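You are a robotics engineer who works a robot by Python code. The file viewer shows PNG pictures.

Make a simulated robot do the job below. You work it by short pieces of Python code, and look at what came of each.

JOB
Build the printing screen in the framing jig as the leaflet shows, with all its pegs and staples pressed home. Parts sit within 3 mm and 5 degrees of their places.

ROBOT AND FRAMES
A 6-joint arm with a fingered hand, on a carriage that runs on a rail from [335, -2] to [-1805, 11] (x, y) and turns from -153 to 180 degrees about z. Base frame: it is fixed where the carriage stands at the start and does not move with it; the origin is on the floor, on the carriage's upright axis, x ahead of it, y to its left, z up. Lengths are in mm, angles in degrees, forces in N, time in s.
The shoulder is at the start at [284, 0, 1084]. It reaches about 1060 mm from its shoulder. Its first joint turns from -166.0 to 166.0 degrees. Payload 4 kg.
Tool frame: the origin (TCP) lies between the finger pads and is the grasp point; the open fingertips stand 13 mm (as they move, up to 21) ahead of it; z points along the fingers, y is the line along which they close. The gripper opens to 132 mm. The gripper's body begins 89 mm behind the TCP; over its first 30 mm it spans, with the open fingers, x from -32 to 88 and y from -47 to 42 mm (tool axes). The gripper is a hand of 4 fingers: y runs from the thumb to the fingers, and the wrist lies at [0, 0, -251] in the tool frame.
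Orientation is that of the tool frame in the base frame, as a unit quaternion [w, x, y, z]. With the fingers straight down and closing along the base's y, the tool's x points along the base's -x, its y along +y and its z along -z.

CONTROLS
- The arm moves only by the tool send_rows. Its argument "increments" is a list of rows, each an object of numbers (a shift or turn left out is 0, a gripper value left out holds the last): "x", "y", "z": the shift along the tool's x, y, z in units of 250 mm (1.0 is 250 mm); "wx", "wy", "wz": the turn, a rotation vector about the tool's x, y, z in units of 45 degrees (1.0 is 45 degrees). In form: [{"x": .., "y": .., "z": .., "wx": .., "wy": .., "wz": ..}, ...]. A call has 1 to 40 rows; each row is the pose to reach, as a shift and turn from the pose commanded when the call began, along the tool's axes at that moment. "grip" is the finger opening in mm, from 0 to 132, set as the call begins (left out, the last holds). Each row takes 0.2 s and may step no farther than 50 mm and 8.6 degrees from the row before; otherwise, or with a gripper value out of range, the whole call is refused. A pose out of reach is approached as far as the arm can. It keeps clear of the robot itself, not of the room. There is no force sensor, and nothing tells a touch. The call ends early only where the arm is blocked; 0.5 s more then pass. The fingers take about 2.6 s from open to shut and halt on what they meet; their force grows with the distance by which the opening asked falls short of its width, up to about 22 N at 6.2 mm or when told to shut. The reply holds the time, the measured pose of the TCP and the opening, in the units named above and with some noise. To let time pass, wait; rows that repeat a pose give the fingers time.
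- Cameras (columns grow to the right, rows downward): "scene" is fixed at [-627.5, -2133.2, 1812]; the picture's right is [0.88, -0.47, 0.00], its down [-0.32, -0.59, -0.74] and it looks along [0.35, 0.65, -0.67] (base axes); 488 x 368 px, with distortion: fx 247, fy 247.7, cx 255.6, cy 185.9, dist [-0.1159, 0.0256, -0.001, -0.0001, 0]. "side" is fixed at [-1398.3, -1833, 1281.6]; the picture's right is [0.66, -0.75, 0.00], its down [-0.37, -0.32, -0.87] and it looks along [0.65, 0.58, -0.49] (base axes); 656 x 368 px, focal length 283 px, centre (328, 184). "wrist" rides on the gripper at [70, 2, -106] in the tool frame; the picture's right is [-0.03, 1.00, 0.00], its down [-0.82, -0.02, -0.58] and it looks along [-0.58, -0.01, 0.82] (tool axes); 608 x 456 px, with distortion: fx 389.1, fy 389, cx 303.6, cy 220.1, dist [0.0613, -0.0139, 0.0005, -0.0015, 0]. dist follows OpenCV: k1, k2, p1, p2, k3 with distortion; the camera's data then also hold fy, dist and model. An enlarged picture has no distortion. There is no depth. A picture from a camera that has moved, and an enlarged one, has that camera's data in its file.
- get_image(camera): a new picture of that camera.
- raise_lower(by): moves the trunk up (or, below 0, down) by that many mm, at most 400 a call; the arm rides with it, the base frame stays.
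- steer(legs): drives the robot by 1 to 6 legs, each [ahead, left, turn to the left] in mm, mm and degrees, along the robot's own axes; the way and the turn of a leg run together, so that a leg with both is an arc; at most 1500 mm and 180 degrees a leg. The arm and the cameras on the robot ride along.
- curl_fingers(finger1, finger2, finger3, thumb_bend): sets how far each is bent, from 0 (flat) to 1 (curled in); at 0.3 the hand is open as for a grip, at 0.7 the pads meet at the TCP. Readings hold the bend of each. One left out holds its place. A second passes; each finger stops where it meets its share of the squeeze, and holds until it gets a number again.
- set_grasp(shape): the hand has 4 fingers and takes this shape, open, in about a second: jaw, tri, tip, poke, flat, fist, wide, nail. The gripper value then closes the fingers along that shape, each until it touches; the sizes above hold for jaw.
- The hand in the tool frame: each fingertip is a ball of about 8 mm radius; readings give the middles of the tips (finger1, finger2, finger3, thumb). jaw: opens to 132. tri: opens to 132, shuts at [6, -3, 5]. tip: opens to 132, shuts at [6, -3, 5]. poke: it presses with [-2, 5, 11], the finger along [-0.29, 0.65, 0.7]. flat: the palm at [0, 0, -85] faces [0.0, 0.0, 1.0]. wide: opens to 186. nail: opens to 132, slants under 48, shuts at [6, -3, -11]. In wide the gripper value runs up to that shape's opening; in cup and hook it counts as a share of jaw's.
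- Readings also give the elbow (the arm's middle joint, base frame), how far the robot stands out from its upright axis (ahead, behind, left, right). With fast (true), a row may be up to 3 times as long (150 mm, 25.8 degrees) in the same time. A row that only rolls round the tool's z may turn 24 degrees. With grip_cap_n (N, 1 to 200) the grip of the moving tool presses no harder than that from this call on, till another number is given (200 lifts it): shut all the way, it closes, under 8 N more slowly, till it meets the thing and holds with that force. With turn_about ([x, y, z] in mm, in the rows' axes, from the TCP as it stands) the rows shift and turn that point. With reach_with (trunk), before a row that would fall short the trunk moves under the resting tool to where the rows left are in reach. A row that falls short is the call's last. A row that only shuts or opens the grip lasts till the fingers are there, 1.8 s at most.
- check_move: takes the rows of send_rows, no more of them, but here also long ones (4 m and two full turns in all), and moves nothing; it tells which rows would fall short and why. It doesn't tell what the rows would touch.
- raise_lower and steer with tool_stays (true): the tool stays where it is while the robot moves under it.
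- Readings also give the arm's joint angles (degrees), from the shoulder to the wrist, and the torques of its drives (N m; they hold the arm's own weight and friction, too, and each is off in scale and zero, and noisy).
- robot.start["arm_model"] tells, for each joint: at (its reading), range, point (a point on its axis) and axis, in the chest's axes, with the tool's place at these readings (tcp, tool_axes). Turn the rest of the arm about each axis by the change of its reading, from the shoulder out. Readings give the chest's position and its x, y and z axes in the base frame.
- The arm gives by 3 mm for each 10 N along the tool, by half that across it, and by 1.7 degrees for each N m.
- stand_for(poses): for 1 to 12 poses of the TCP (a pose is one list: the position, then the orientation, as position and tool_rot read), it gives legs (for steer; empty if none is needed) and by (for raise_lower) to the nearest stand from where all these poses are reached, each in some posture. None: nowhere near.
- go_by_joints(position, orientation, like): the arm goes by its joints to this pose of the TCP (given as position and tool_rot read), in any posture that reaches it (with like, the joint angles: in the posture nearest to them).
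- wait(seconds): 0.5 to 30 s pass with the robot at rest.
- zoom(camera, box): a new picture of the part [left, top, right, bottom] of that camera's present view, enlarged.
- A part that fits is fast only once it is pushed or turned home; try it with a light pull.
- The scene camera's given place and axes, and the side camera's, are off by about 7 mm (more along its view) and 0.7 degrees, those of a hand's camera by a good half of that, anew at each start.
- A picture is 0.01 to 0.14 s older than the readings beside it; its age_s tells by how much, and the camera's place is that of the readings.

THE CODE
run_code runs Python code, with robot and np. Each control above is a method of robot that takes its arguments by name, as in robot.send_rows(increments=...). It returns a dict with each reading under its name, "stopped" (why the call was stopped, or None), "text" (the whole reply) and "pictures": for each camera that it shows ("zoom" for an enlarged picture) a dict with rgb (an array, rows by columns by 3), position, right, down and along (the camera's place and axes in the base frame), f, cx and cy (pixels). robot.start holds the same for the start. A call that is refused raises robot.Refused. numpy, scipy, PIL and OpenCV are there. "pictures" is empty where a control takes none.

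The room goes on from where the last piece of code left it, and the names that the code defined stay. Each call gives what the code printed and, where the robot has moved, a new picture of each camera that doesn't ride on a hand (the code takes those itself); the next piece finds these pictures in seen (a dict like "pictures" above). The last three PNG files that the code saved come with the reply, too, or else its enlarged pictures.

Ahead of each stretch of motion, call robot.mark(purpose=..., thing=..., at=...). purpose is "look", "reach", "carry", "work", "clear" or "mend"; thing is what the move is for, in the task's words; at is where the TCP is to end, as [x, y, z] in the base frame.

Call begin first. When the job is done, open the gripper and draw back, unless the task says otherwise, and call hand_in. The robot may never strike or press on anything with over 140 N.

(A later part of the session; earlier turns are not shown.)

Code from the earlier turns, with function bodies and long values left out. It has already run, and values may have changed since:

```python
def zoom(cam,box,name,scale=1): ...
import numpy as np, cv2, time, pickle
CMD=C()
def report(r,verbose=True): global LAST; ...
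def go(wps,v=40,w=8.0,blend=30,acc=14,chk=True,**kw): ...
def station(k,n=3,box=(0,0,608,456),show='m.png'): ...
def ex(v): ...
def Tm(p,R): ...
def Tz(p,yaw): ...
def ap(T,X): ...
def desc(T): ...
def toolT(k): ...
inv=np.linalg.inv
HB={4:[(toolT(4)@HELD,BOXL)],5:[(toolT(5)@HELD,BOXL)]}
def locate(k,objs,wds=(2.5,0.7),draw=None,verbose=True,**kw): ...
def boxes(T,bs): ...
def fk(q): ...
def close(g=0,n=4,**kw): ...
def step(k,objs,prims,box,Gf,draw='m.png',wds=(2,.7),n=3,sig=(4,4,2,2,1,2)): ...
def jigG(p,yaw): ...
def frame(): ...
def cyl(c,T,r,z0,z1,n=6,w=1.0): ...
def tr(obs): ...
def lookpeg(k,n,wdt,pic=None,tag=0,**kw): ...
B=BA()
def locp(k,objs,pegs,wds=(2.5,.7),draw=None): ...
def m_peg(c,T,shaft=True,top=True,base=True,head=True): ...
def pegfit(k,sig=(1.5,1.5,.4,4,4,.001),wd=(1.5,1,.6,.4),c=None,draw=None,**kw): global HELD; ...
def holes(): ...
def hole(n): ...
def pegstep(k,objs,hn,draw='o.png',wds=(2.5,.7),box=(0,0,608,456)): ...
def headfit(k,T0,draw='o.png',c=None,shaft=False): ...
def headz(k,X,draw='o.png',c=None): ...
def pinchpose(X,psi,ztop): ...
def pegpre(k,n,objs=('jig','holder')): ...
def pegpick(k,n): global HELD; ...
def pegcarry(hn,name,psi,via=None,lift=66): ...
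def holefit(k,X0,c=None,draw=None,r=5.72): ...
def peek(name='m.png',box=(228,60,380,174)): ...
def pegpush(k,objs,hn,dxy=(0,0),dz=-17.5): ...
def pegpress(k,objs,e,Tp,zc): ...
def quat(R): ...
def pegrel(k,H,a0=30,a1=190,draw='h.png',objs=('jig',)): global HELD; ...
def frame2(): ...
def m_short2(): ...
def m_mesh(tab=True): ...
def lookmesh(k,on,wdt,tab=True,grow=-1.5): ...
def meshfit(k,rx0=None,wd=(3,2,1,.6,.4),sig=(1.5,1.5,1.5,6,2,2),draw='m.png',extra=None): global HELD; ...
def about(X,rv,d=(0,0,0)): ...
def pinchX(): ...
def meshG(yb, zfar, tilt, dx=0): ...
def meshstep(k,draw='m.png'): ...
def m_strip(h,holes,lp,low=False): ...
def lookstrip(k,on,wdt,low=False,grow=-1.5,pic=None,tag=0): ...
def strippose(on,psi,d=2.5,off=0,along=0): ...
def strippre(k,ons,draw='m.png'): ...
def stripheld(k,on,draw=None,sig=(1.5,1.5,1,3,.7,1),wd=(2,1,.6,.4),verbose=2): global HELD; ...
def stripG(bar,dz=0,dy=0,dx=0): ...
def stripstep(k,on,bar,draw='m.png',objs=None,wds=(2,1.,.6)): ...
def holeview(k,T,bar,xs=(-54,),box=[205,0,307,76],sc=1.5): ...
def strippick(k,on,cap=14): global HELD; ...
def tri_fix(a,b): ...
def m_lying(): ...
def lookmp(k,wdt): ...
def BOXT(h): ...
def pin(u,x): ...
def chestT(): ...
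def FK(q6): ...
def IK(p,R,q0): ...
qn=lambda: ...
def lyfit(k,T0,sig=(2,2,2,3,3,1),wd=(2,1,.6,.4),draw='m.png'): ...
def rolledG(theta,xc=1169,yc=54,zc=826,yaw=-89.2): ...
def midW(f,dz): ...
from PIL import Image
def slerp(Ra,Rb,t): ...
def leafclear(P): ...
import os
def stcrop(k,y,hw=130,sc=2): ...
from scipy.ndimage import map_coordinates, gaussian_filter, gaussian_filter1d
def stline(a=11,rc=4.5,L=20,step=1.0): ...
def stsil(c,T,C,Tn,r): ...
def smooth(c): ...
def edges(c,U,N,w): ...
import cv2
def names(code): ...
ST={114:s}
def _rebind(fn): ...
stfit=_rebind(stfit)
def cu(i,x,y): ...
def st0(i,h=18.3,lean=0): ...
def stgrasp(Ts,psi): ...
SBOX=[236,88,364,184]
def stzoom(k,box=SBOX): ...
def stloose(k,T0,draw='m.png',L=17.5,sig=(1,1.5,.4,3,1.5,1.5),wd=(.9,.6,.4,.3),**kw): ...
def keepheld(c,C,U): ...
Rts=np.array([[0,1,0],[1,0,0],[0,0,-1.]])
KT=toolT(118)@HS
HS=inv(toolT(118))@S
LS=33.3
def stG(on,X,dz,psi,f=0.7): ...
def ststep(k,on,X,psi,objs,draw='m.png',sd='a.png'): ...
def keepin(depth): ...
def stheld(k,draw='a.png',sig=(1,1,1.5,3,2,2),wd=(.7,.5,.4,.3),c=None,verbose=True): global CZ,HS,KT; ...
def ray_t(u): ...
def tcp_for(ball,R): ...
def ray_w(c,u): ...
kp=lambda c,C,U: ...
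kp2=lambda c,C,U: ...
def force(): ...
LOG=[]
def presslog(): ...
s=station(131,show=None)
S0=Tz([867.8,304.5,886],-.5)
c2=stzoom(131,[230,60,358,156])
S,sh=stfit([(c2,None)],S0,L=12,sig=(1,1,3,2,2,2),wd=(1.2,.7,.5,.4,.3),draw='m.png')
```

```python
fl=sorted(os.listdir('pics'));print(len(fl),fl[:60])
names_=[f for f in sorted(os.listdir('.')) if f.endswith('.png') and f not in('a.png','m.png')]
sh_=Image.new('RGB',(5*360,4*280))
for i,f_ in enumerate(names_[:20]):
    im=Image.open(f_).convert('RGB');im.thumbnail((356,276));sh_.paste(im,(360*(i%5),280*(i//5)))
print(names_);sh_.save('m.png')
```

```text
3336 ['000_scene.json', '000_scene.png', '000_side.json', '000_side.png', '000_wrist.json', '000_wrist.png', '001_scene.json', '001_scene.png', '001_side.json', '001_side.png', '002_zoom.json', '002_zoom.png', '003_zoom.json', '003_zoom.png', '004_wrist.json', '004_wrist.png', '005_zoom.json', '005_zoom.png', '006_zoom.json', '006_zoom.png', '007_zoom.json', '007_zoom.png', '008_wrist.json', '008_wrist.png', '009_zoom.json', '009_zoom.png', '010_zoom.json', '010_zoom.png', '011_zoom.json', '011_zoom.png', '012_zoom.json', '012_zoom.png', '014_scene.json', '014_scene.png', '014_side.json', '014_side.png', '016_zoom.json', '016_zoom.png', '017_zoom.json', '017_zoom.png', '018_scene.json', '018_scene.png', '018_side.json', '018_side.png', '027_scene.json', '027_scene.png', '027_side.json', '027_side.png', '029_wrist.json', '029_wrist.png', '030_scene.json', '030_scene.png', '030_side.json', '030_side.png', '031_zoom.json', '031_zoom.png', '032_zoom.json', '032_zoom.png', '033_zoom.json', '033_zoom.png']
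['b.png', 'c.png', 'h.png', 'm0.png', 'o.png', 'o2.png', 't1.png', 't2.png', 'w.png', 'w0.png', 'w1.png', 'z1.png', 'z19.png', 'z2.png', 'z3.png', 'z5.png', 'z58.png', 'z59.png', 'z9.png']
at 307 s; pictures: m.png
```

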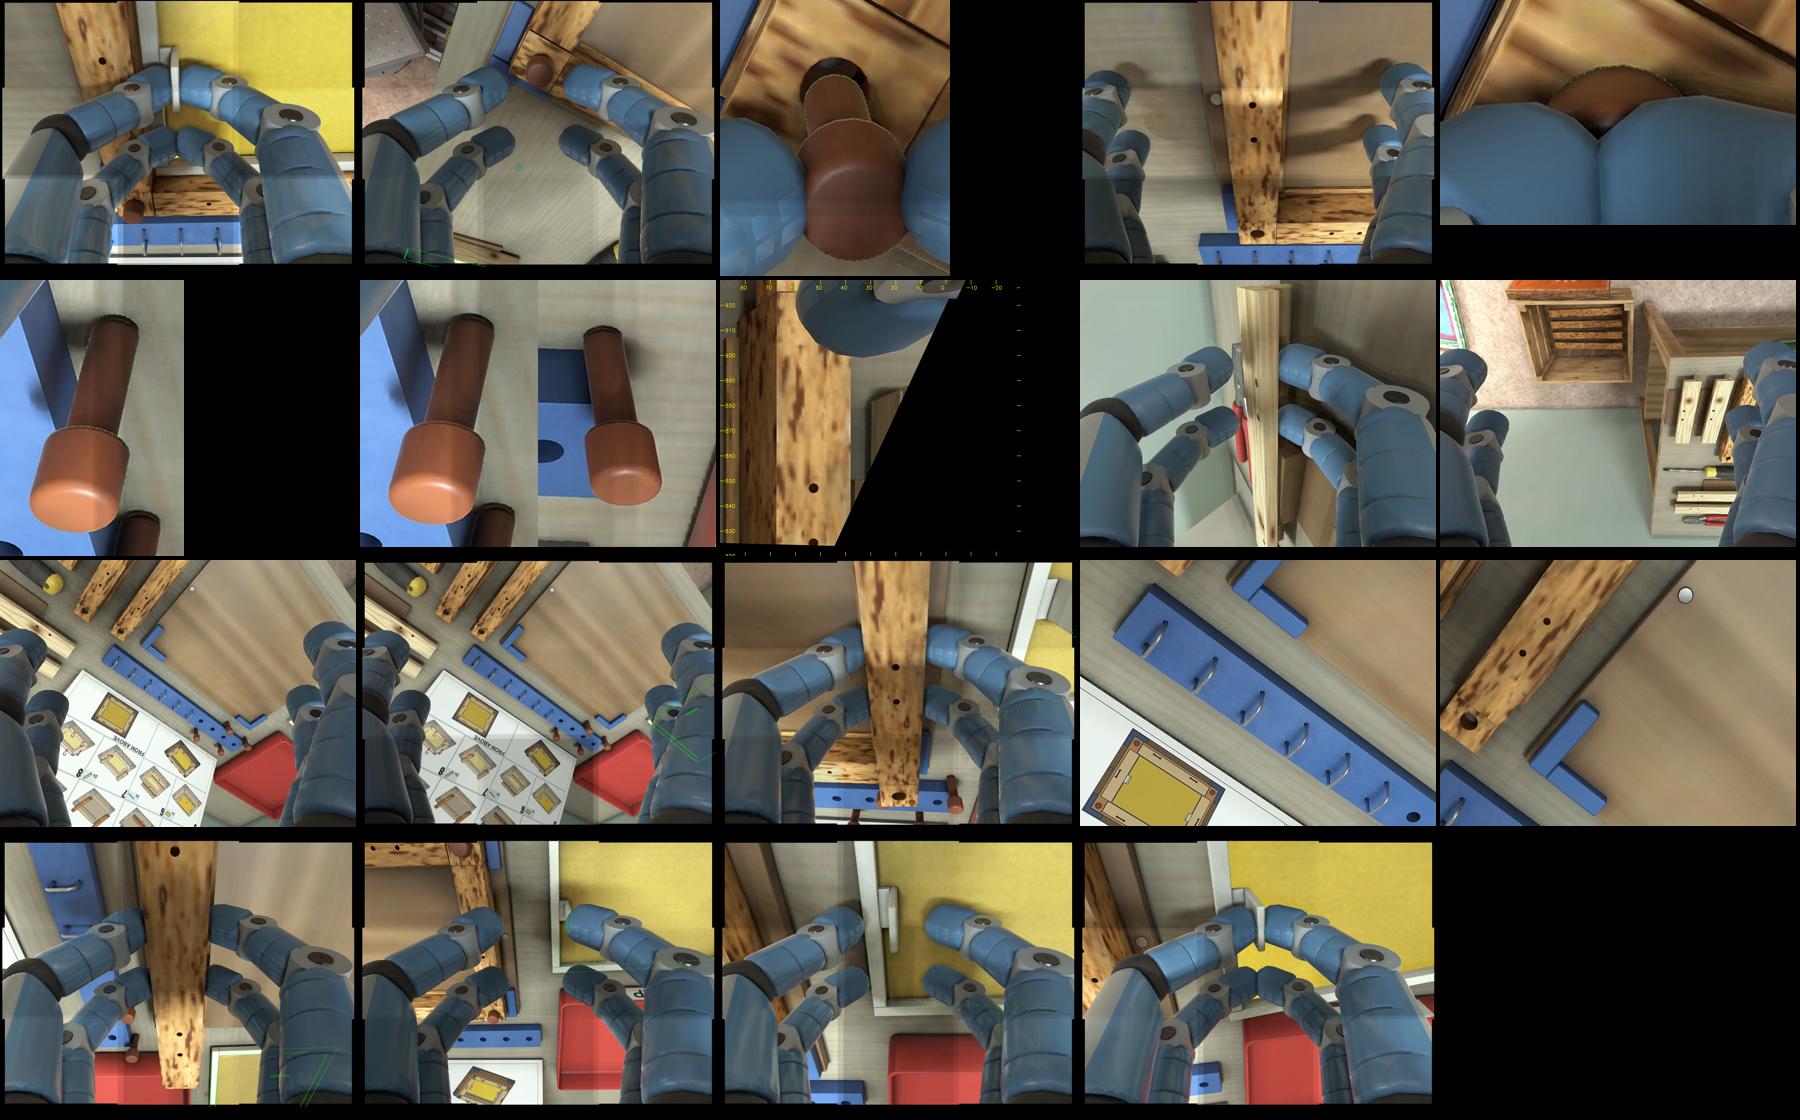

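```python
import json,glob
js=sorted(glob.glob('pics/*_zoom.json'),key=lambda f:int(os.path.basename(f).split('_')[0]))
print(json.load(open(js[5])))
def leafpt(y,t): z=822+t*0.865;return np.array([1131.8+0.58*(z-822)+0.02*(y-430),y,z])
recs=[]
for f_ in js:
    j=json.load(open(f_))
    if 'position' not in j: continue
    recs.append((f_,np.array(j['position']),np.array([j['right'],j['down'],j['along']]),j['f'],j['cx'],j['cy']))
nrm=np.array([-0.865,0.017,0.502])
def best(Xp,n=6):
    o=[]
    for f_,p,R_,f,cx,cy in recs:
        v=R_@(Xp-p)
        if v[2]<50: continue
        u=f*v[:2]/v[2]+[cx,cy];cs=nrm@(p-Xp)/np.linalg.norm(p-Xp)
        if 20<u[0]<588 and 20<u[1]<436 and cs>.2: o.append((round(f/v[2]*cs**.5,2),f_))
    return sorted(o)[::-1][:n]
for y,t in ((280,150),(280,60),(560,60)): print(y,t,best(leafpt(y,t)))
```

```text
{'position': [519.3, -203.8, 1243.0], 'right': [0.0252, 0.9997, -0.0007], 'down': [0.8161, -0.0202, 0.5777], 'along': [0.5775, -0.0151, -0.8163], 'f': 986.2, 'cx': -86.3, 'cy': 202.3, 'age_s': 0.035}
280 150 [(np.float64(5.11), 'pics/038_zoom.json'), (np.float64(2.66), 'pics/059_zoom.json'), (np.float64(0.79), 'pics/005_zoom.json'), (np.float64(0.73), 'pics/1196_zoom.json'), (np.float64(0.66), 'pics/893_zoom.json'), (np.float64(0.66), 'pics/006_zoom.json')]
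280 60 [(np.float64(8.14), 'pics/1667_zoom.json'), (np.float64(3.85), 'pics/031_zoom.json'), (np.float64(3.45), 'pics/891_zoom.json'), (np.float64(2.69), 'pics/072_zoom.json'), (np.float64(2.53), 'pics/818_zoom.json'), (np.float64(2.41), 'pics/050_zoom.json')]
560 60 [(np.float64(7.66), 'pics/574_zoom.json'), (np.float64(6.18), 'pics/479_zoom.json'), (np.float64(6.17), 'pics/491_zoom.json'), (np.float64(5.97), 'pics/717_zoom.json'), (np.float64(4.85), 'pics/522_zoom.json'), (np.float64(4.83), 'pics/466_zoom.json')]
at 307 s; pictures: none, as the robot has not moved
```

View /workdir/runs/start0/pics/038_zoom.png

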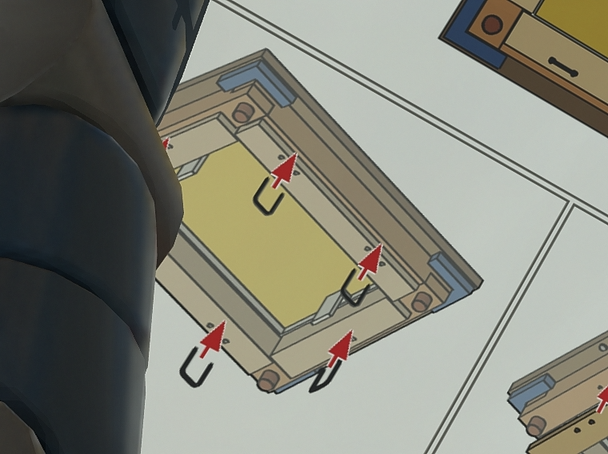

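```python
def rect(files,y0,y1,t0,t1,sc=9):
    ys_=np.arange(y0,y1,1/sc)[::-1];ts=np.arange(t0,t1,1/sc)[::-1];Y,Tt_=np.meshgrid(ys_,ts);Z=822+Tt_*.865;Xw=np.stack([1131.8+0.58*(Z-822)+0.02*(Y-430),Y,Z],-1)
    out=np.zeros(Y.shape+(3,),np.uint8)
    for f_ in files[::-1]:
        _,p,R_,f,cx,cy=[r_ for r_ in recs if r_[0]==f_][0];v=(Xw-p)@R_.T;u=f*v[...,:2]/v[...,2:]+[cx,cy]
        im=cv2.remap(np.array(Image.open(f_[:-4]+'png').convert('RGB')),u[...,0].astype(np.float32),u[...,1].astype(np.float32),cv2.INTER_CUBIC)
        ok=(u[...,0]>1)&(u[...,0]<606)&(u[...,1]>1)&(u[...,1]<454);out[ok]=im[ok]
    return out
Image.fromarray(rect(['pics/038_zoom.json'],228,340,95,215,10)).save('a.png')
Image.fromarray(rect(['pics/574_zoom.json','pics/479_zoom.json','pics/491_zoom.json','pics/717_zoom.json'],480,622,5,110,10)).save('m.png')
```

```text
at 307 s; pictures: a.png, m.png
```

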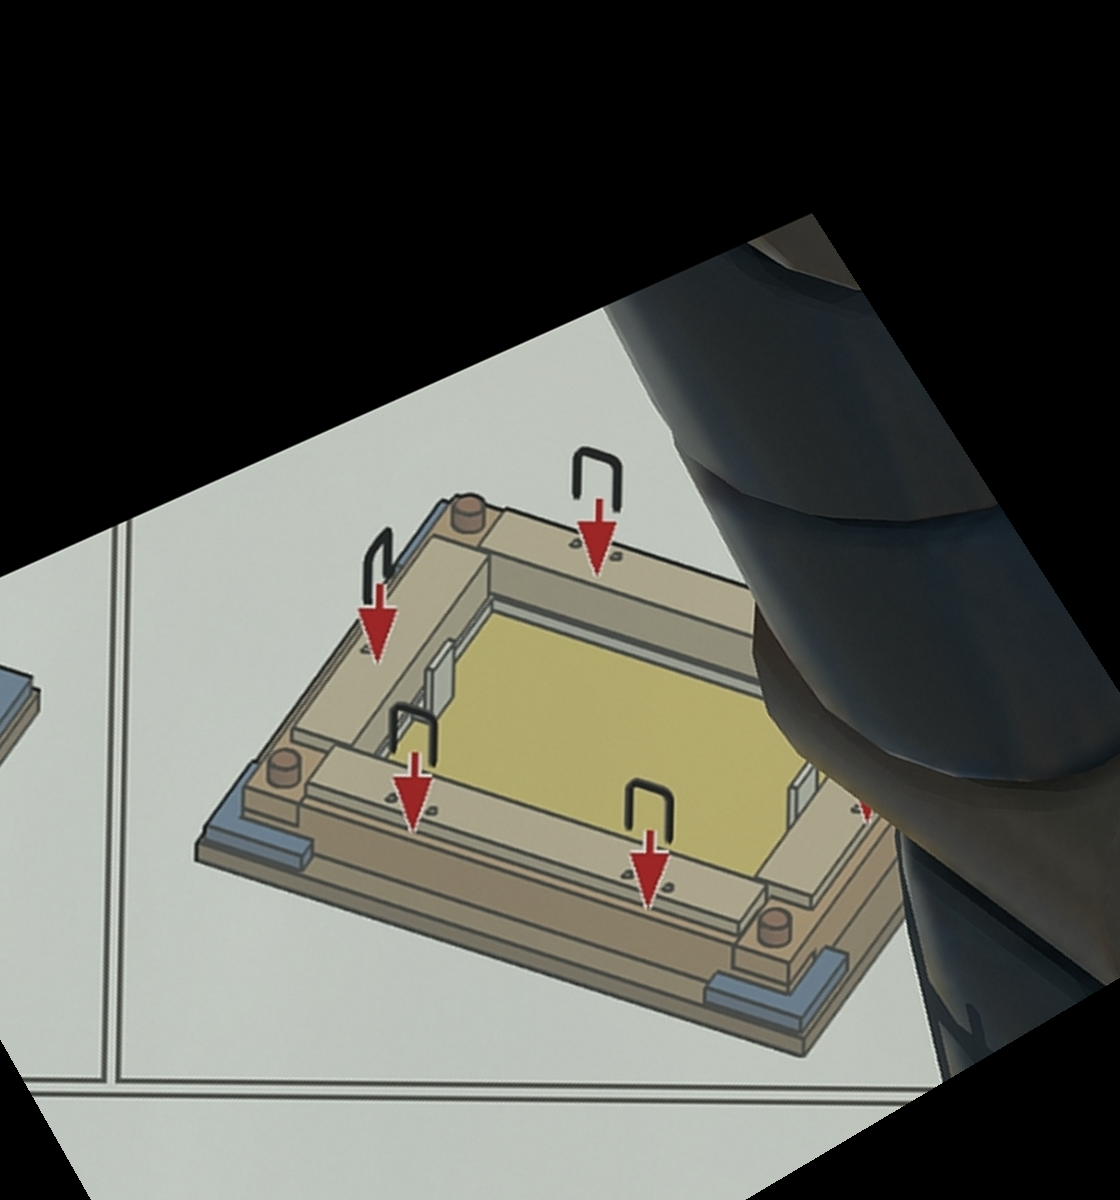

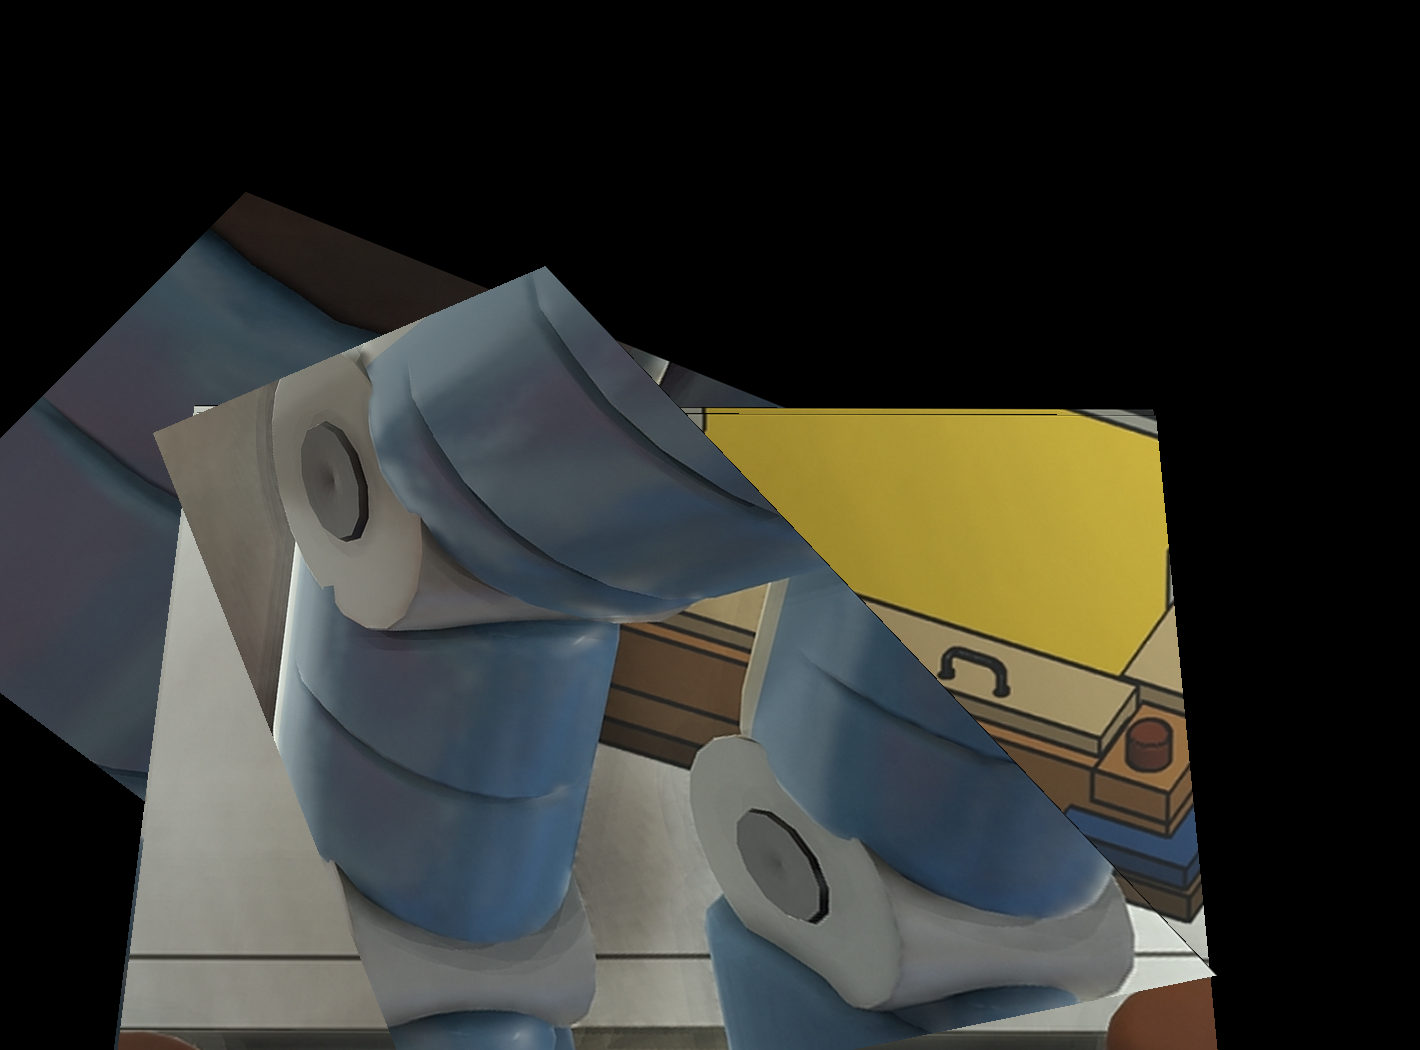

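```python
BOXS=[((-13,-2,-34),(-9,2,2)),((9,-2,-34),(13,2,2)),((-13,-2,-6),(13,2,2))]
STAP={'UA':S.copy()}
def stpre(k,i,psi,via):
    S0=st0(i,h=18.0,lean=2);pg,Rg=stgrasp(S0,psi)
    r=go(via(pg,Rg)+[(pg+[0,0,36],Rg),(pg+[0,0,20],Rg)],v=40,w=8,blend=16,acc=12,grip=36)
    s=station(k,show=None);B.add_station(k,s)
    locate(k,('holder','jig'),draw='a.png')
    return stloose(k,S0)
def stdown(k,S,ex_=18.3):
    e=ap(inv(toolT(k-1))@S,[0,0,-8]);e[2]-=8
    r=go([(CMD.p+CMD.R@np.array([e[0]-ex_,e[1]-0.4,e[2]+3.3]),CMD.R)],v=10,w=3,acc=5)
    s=station(k,show=None);B.add_station(k,s)
    locate(k,('holder',),draw=None)
    S=stloose(k,S,sig=(.3,.5,.3,2,1,1));print('leg at pads',ap(inv(toolT(k))@S,[0,0,-8]).round(2));return S
robot.mark(purpose="reach",thing="staple 2",at=[1062,281,872])
S=stpre(132,1,-90.4,lambda pg,Rg:[(np.array([1025,280,908.]),Rg)])
```

```text
t 309.1 cmd [1061.9  280.9  871.7] yaw -90.40 | dp [-2.3 -1.   0.3] dr [-0.08 -0.24 -0.25] | w 37.2 stopped None chest [455.2, 193.7, 1085.5] 
   tips [[17.6, 26.1, 5.5], [-17.7, 26.1, 5.5], [-18.3, -26.2, 5.4], [17.5, -26.3, 5.2]] 
   q [34.9, 43.2, 0.0, 92.9, 0.0, 43.6, 8.9] tau [-0.97, -25.58, 0.08, -6.86, 0.01, 0.01, 0.1]
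cam in cmd tool [  69.51   -0.51 -106.39] [-0.38  0.17  0.23]
mount [1.86 2.38 1.93] [ 0.8  -0.18 -0.09]
132 -rep [ 0.02 -0.47  0.38] [-0.03  0.   -0.02] -read [0.74 0.62 0.1 ]  tool-cmd [-1.58 -0.37  0.39] [ 0.14 -0.38 -0.25]
('holder', 132, 0) [(16, -0.2), (24, 0.1), (11, 0.2)]
('jig', 132, 0) [(11, -0.0), (4, 0.2), (9, 0.1)]
p [1062.4   299.16  855.  ] rpy [-1.83  0.03 -0.34] shape [11.    5.    1.27] n 95 med 0.014 sd [0.02 0.05 0.14 0.24 0.11 0.08]
in tool p [18.62  1.73 17.16] rpy [178.03  -0.42  89.7 ]
at 309 s; pictures: scene, side, a.png, m.png
```

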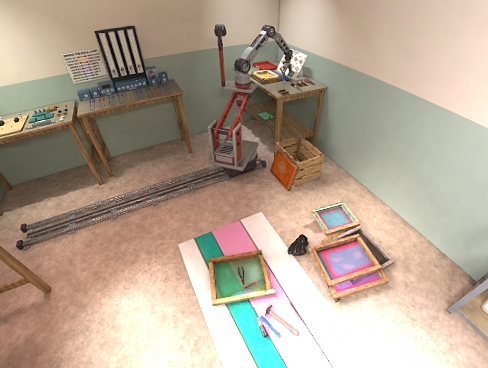

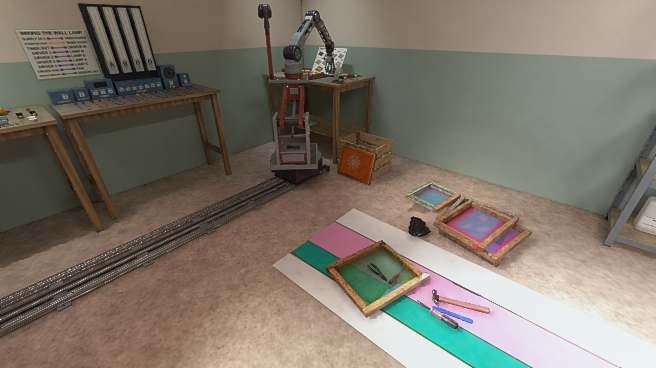

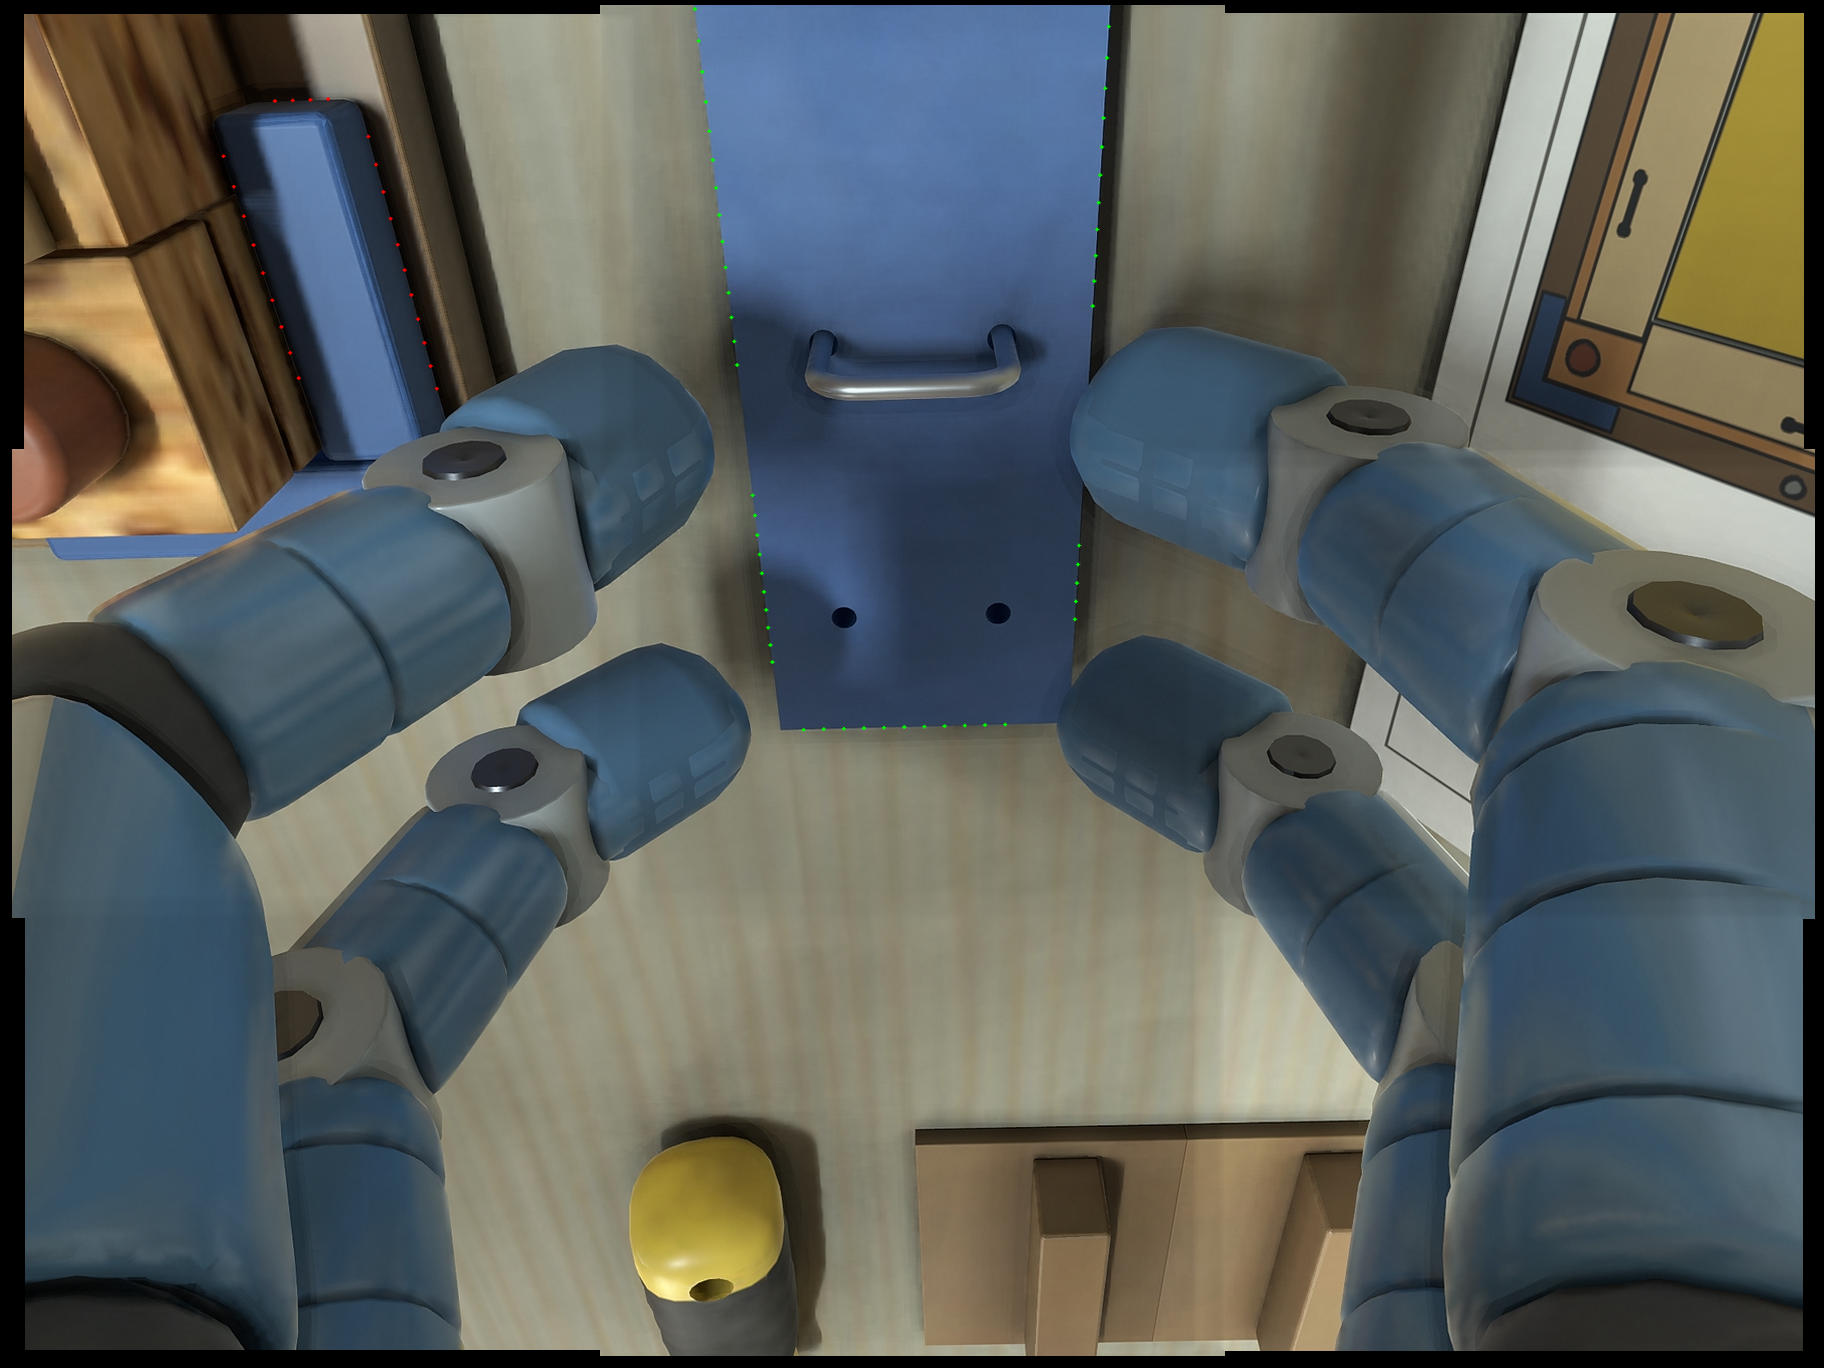

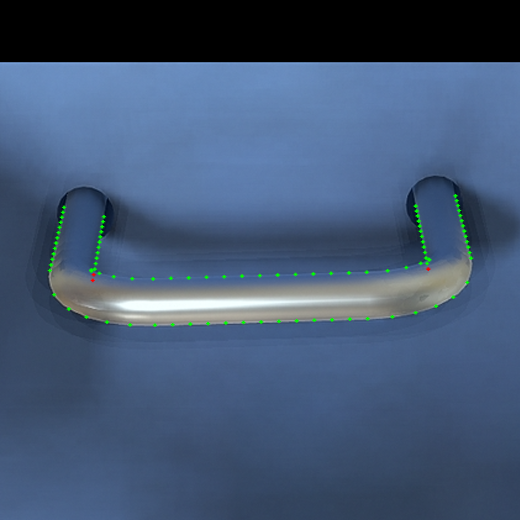

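```python
S=stdown(133,S)
```

```text
t 310.3 cmd [1063.2  280.9  851.3] yaw -90.40 | dp [-2.1  0.3  0.4] dr [ 0.08 -0.41 -0.25] | w 37.2 stopped None chest [455.2, 193.8, 1085.5] 
   tips [[17.6, 26.1, 5.5], [-17.7, 26.1, 5.5], [-18.3, -26.2, 5.4], [17.5, -26.3, 5.2]] 
   q [34.9, 45.2, 0.0, 92.6, 0.0, 41.9, 8.9] tau [-0.74, -26.24, 0.06, -6.69, -0.02, 0.01, 0.1]
cam in cmd tool [  70.09    1.81 -108.15] [-0.42 -0.01  0.3 ]
mount [1.86 2.38 1.93] [ 0.8  -0.18 -0.09]
133 -rep [-0.84 -0.51 -0.56] [-0.01  0.01  0.01] -read [ 1.98 -0.43  0.96]  tool-cmd [-0.12 -0.16  1.41] [-0.03 -0.41 -0.29]
('holder', 133, 0) [(14, -0.1), (14, 0.1), (13, 0.1)]
p [1062.4   299.32  854.95] rpy [-1.83  0.1  -0.39] shape [11.    5.    1.27] n 96 med 0.021 sd [0.02 0.05 0.12 0.25 0.11 0.08]
in tool p [18.54 -0.88 -2.3 ] rpy [178.2   -0.51  89.7 ]
leg at pads [18.29 -0.96  5.69]
at 310 s; pictures: scene, side, m.png
```

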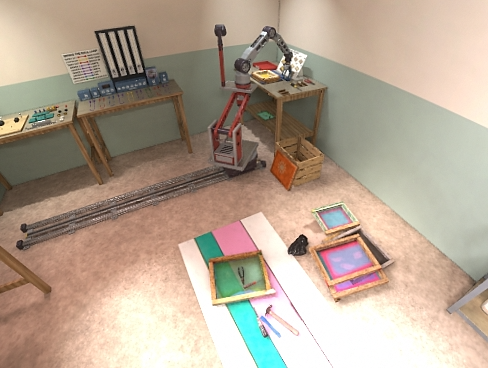

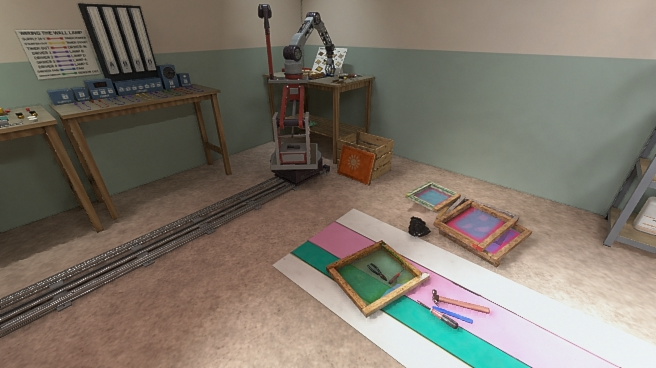

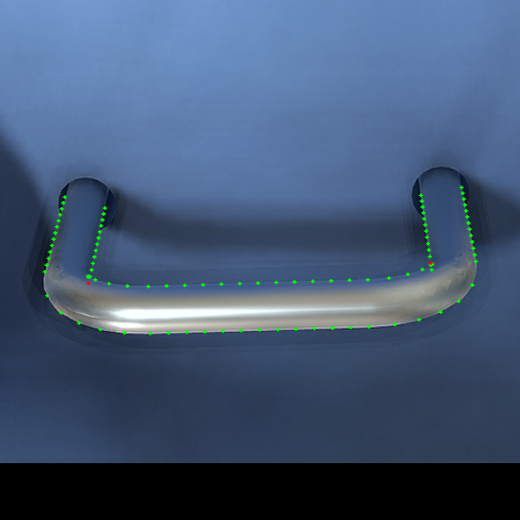

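```python
def stclose(k,S,cap=10):
    global HS
    r=close(0,n=5,grip_cap_n=cap)
    s=station(k,show=None);B.add_station(k,s)
    locate(k,('holder',),draw=None,verbose=False)
    HS=inv(toolT(k))@S
    globals()['KT']=S;c=stzoom(k)
    S,sh=stfit([(c,None)],S,L=17.5,sig=(.7,1,.7,3,2,2),wd=(1,.7,.5,.4,.3),keep=keepheld,draw='m.png',verbose=False);HS=inv(toolT(k))@S
    print('held',desc(HS),'leg at pads',ap(HS,[0,0,-8]).round(2));return S
S=stclose(134,S)
```

```text
t 312.4 cmd [1063.2  280.9  851.3] yaw -90.40 | dp [-2.2  0.3  0.4] dr [-0.   -0.32 -0.25] | w 14.7 stopped None chest [455.2, 193.8, 1085.4] 
   tips [[17.9, 17.1, 4.9], [-18.6, 5.8, 4.9], [-17.7, -4.8, 5.2], [18.1, -19.0, 5.6]] 
   q [34.9, 45.1, 0.0, 92.6, 0.0, 41.9, 8.9] tau [-0.89, -26.01, 0.12, -6.99, -0.01, 0.09, 0.07]
cam in cmd tool [  70.09    1.81 -108.15] [-0.43 -0.02  0.32]
held p [19.25 -0.8  -3.28] rpy [175.52  -0.75  88.93] leg at pads [18.62 -0.89  4.7 ]
at 312 s; pictures: scene, side, m.png
```

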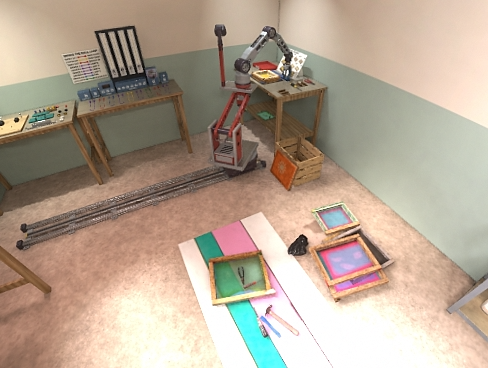

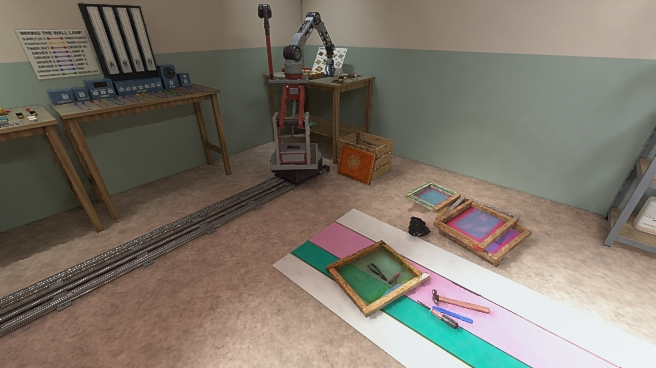

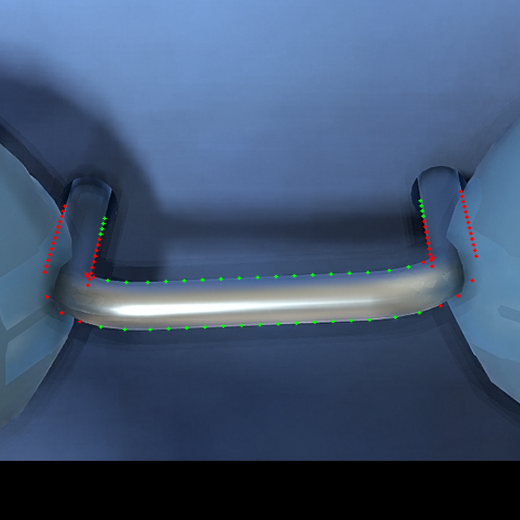

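```python
robot.mark(purpose="carry",thing="staple 2",at=[992,374,909])
def stlift(k,sgn=1):
    r=go([(CMD.p+[0.3,-0.6*sgn,18],CMD.R),(CMD.p+[0,-0.6*sgn,58],CMD.R)],v=10,w=3,acc=4,blend=3)
    s=station(k,show=None);B.add_station(k,s)
    S=stheld(k,wd=(1.2,.8,.5,.4,.3),sig=(1.5,1.5,1,3,2,2));print('leg at pads',ap(HS,[0,0,-8]).round(2));B.cam.pop(k)
HS=Tm(np.array([18.7,-0.3,-2.6]),ex(np.radians([0,-2,0]))@Rts)
stlift(135)
```

```text
t 314.4 cmd [1063.2  280.3  909.3] yaw -90.40 | dp [-1.3  0.5  2.1] dr [ 0.08 -0.41 -0.25] | w 13.7 stopped None chest [455.2, 193.8, 1085.5] 
   tips [[17.9, 17.1, 4.9], [-18.6, 5.8, 4.9], [-17.7, -4.8, 5.2], [18.1, -19.0, 5.6]] 
   q [34.9, 40.2, 0.0, 91.5, 0.0, 47.9, 9.0] tau [-1.31, -24.99, 0.26, -7.58, 0.01, 0.14, 0.12]
cam in cmd tool [  69.88    0.91 -108.75] [-0.43  0.1   0.27]
held p [19.06 -1.28 -4.93] rpy [177.45   0.8   89.24] tips [17.59 -0.79 28.33]
leg at pads [18.71 -1.16  3.06]
at 314 s; pictures: scene, side, a.png
```

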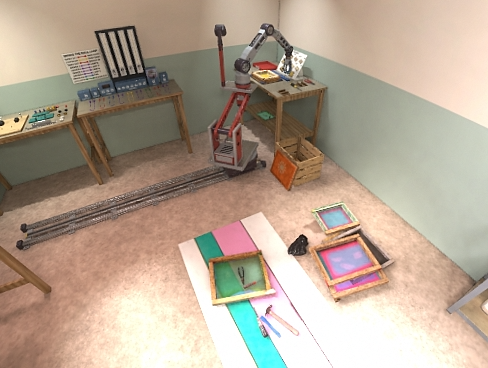

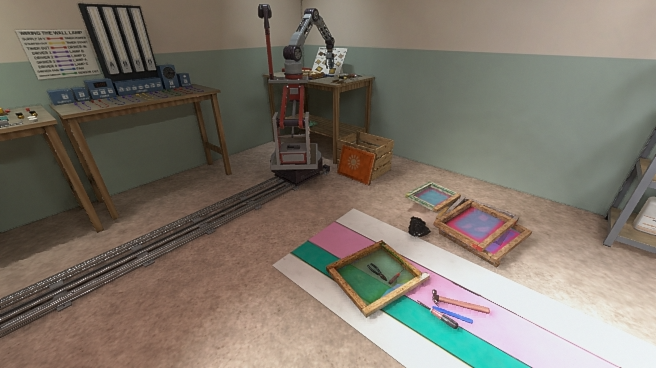

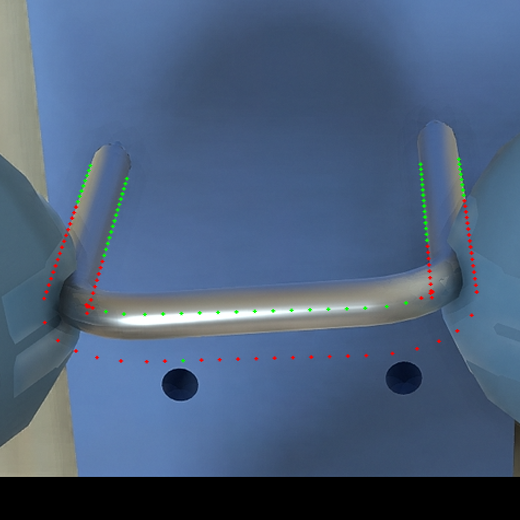

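```python
def stscore(c,T,L,keep):
    C,Tn=stline(11,5,L);U,N,px,s_=stsil(c,T,C,Tn,1.27);ok=keep(c,np.r_[C,C],U) if keep else np.ones(len(U),bool);sm=smooth(c)
    g=0
    for im in sm:
        a=map_coordinates(im,[U[:,1]+1.2*N[:,1],U[:,0]+1.2*N[:,0]],order=1,mode='nearest');b=map_coordinates(im,[U[:,1]-1.2*N[:,1],U[:,0]-1.2*N[:,0]],order=1,mode='nearest');g=g+(a-b)**2
    g=np.minimum(np.sqrt(g),14);w_=np.where(np.abs(np.r_[C,C][:,0])>10.5,1,1.5);return (g*w_)[ok].sum()/w_[ok].sum()
def stmulti(c,T0,L,keep,dys=(0,-.8,.8,-1.6,1.6,-2.4,2.4),sig=(1,1,1,3,2,2),draw='a.png',dxs=(0,)):
    global KT
    res=[]
    for dx in dxs:
      for dy in dys:
        KT=T0@Tz([dx,dy,0],0);T,sh=stfit([(c,None)],KT,L=L,sig=sig,wd=(.7,.5,.3),keep=keep,verbose=False);KT=T;res.append((stscore(c,T,L,keep),T))
    res.sort(key=lambda a:-a[0]);KT=res[0][1];T,sh=stfit([(c,None)],KT,L=L,sig=sig,wd=(.4,.3),keep=keep,draw=draw,verbose=False)
    print('scores',[round(a[0],1) for a in res]);return T
def stheld(k,draw='a.png',sig=(1,1,1,3,2,2),wd=None,c=None,verbose=True,multi=True):
    global HS,KT,CZ
    KT=toolT(k)@HS;CZ=c or stzoom(k);Lv=float(np.clip(KT[2,3]-873.6,8,29))
    S=stmulti(CZ,KT,Lv,keepheld,sig=sig,draw=draw,dys=(0,-.8,.8,-1.6,1.6,-2.4,2.4) if multi else (0,));HS=inv(toolT(k))@S
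    if verbose: print('held',desc(HS),'tips',ap(HS,[0,0,-33.3]).round(2),'pads',ap(HS,[0,0,-8]).round(2))
    return S
B.add_station(135,ST[135]);HS=Tm(np.array([19.5,-1.2,-2.8]),ex(np.radians([-.8,-3,-1]))@Rts)
S=stheld(135);B.cam.pop(135);zoom('wrist',SBOX,'m.png',scale=2);None
```

```text
scores [np.float64(13.0), np.float64(10.3), np.float64(10.1), np.float64(10.1), np.float64(9.9), np.float64(9.7), np.float64(7.7)]
held p [19.53 -1.22 -2.69] rpy [176.55   0.38  87.16] tips [17.54 -0.9  30.54] pads [19.05 -1.14  5.29]
at 314 s; pictures: a.png, m.png
```

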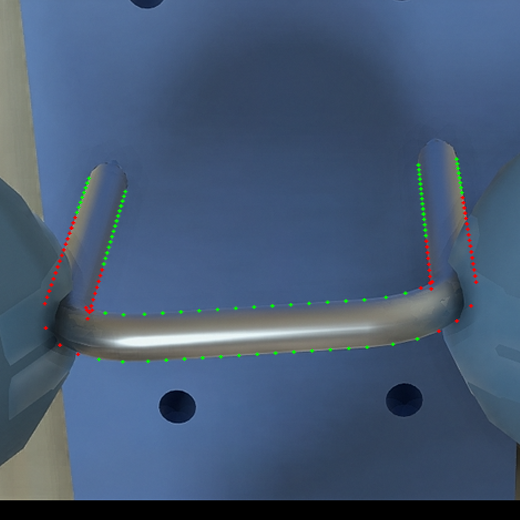

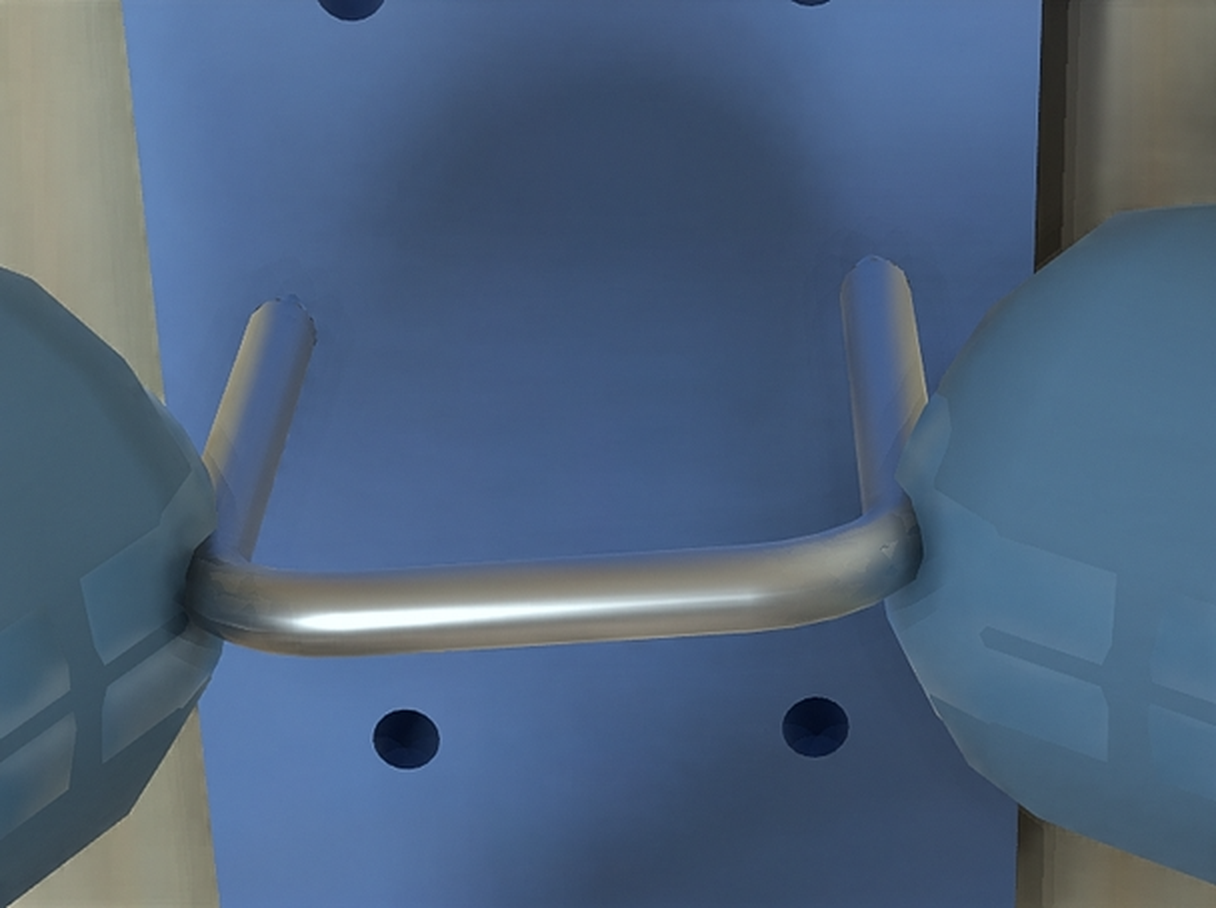

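```python
B.obj['L1q']=dict(T=Tz([.1,0.1,0],0)@B.obj['L1p']['T'],lev=B.obj['L1p']['lev'])
G=stG('TB',-65,6,0);Tt=G@inv(HS);print(desc(G),desc(Tt))
r=go([((CMD.p+Tt[:3,3])/2+[0,0,3],slerp(CMD.R,Tt[:3,:3],.5)),(Tt[:3,3],Tt[:3,:3])],v=28,w=8.4,acc=10)
S,G=ststep(136,'TB',-65,0,('TB','holder','jig'))
```

```text
p [973.79 374.01 912.33] rpy [ 0.    0.   89.69] p [993.16 374.14 908.46] rpy [-179.45   -3.43  176.84]
t 317.4 cmd [993.2 374.1 908.5] yaw -3.12 | dp [ 0.8 -0.4  0.2] dr [ 0.09 -0.35 -0.42] | w 13.7 stopped None chest [455.2, 193.8, 1085.5] 
   tips [[17.9, 17.1, 4.9], [-18.6, 5.8, 4.9], [-17.7, -4.8, 5.2], [18.1, -19.0, 5.6]] 
   q [24.8, 37.1, 0.0, 98.2, 0.9, 47.9, -68.8] tau [-1.02, -23.18, 0.1, -7.3, -0.02, 0.18, 0.07]
cam in cmd tool [  69.87    2.96 -106.49] [-0.04 -0.24  0.32]
scores [np.float64(12.8), np.float64(12.7), np.float64(12.6), np.float64(10.1), np.float64(9.9), np.float64(8.4), np.float64(8.3)]
mount [1.86 2.37 1.93] [ 0.8  -0.18 -0.09]
136 -rep [-0.55 -0.69  0.18] [ 0.    0.03 -0.01] -read [-1.08  0.88  0.46]  tool-cmd [-0.24  0.44  0.7 ] [ 0.01 -0.22 -0.33]
('TB', 136, 0) [(10, 0.1), (17, 0.1), (24, 0.1), (47, -0.0), (10, -0.1)]
('holder', 136, 0) [(1, -0.6), (13, 0.1), (25, -0.1)]
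('jig', 136, 0) [(22, 0.1)]
scores [np.float64(12.9), np.float64(12.8), np.float64(12.8), np.float64(10.2), np.float64(10.1), np.float64(9.6), np.float64(8.0)]
held p [19.91 -1.22 -3.13] rpy [176.04   0.4   86.54] tips [17.63 -0.85 30.09] pads [19.36 -1.13  4.85]
tips off [-0.21  0.62  7.11] deg [ 0.07 -0.72  0.33]
at 317 s; pictures: scene, side, m.png, a.png
```

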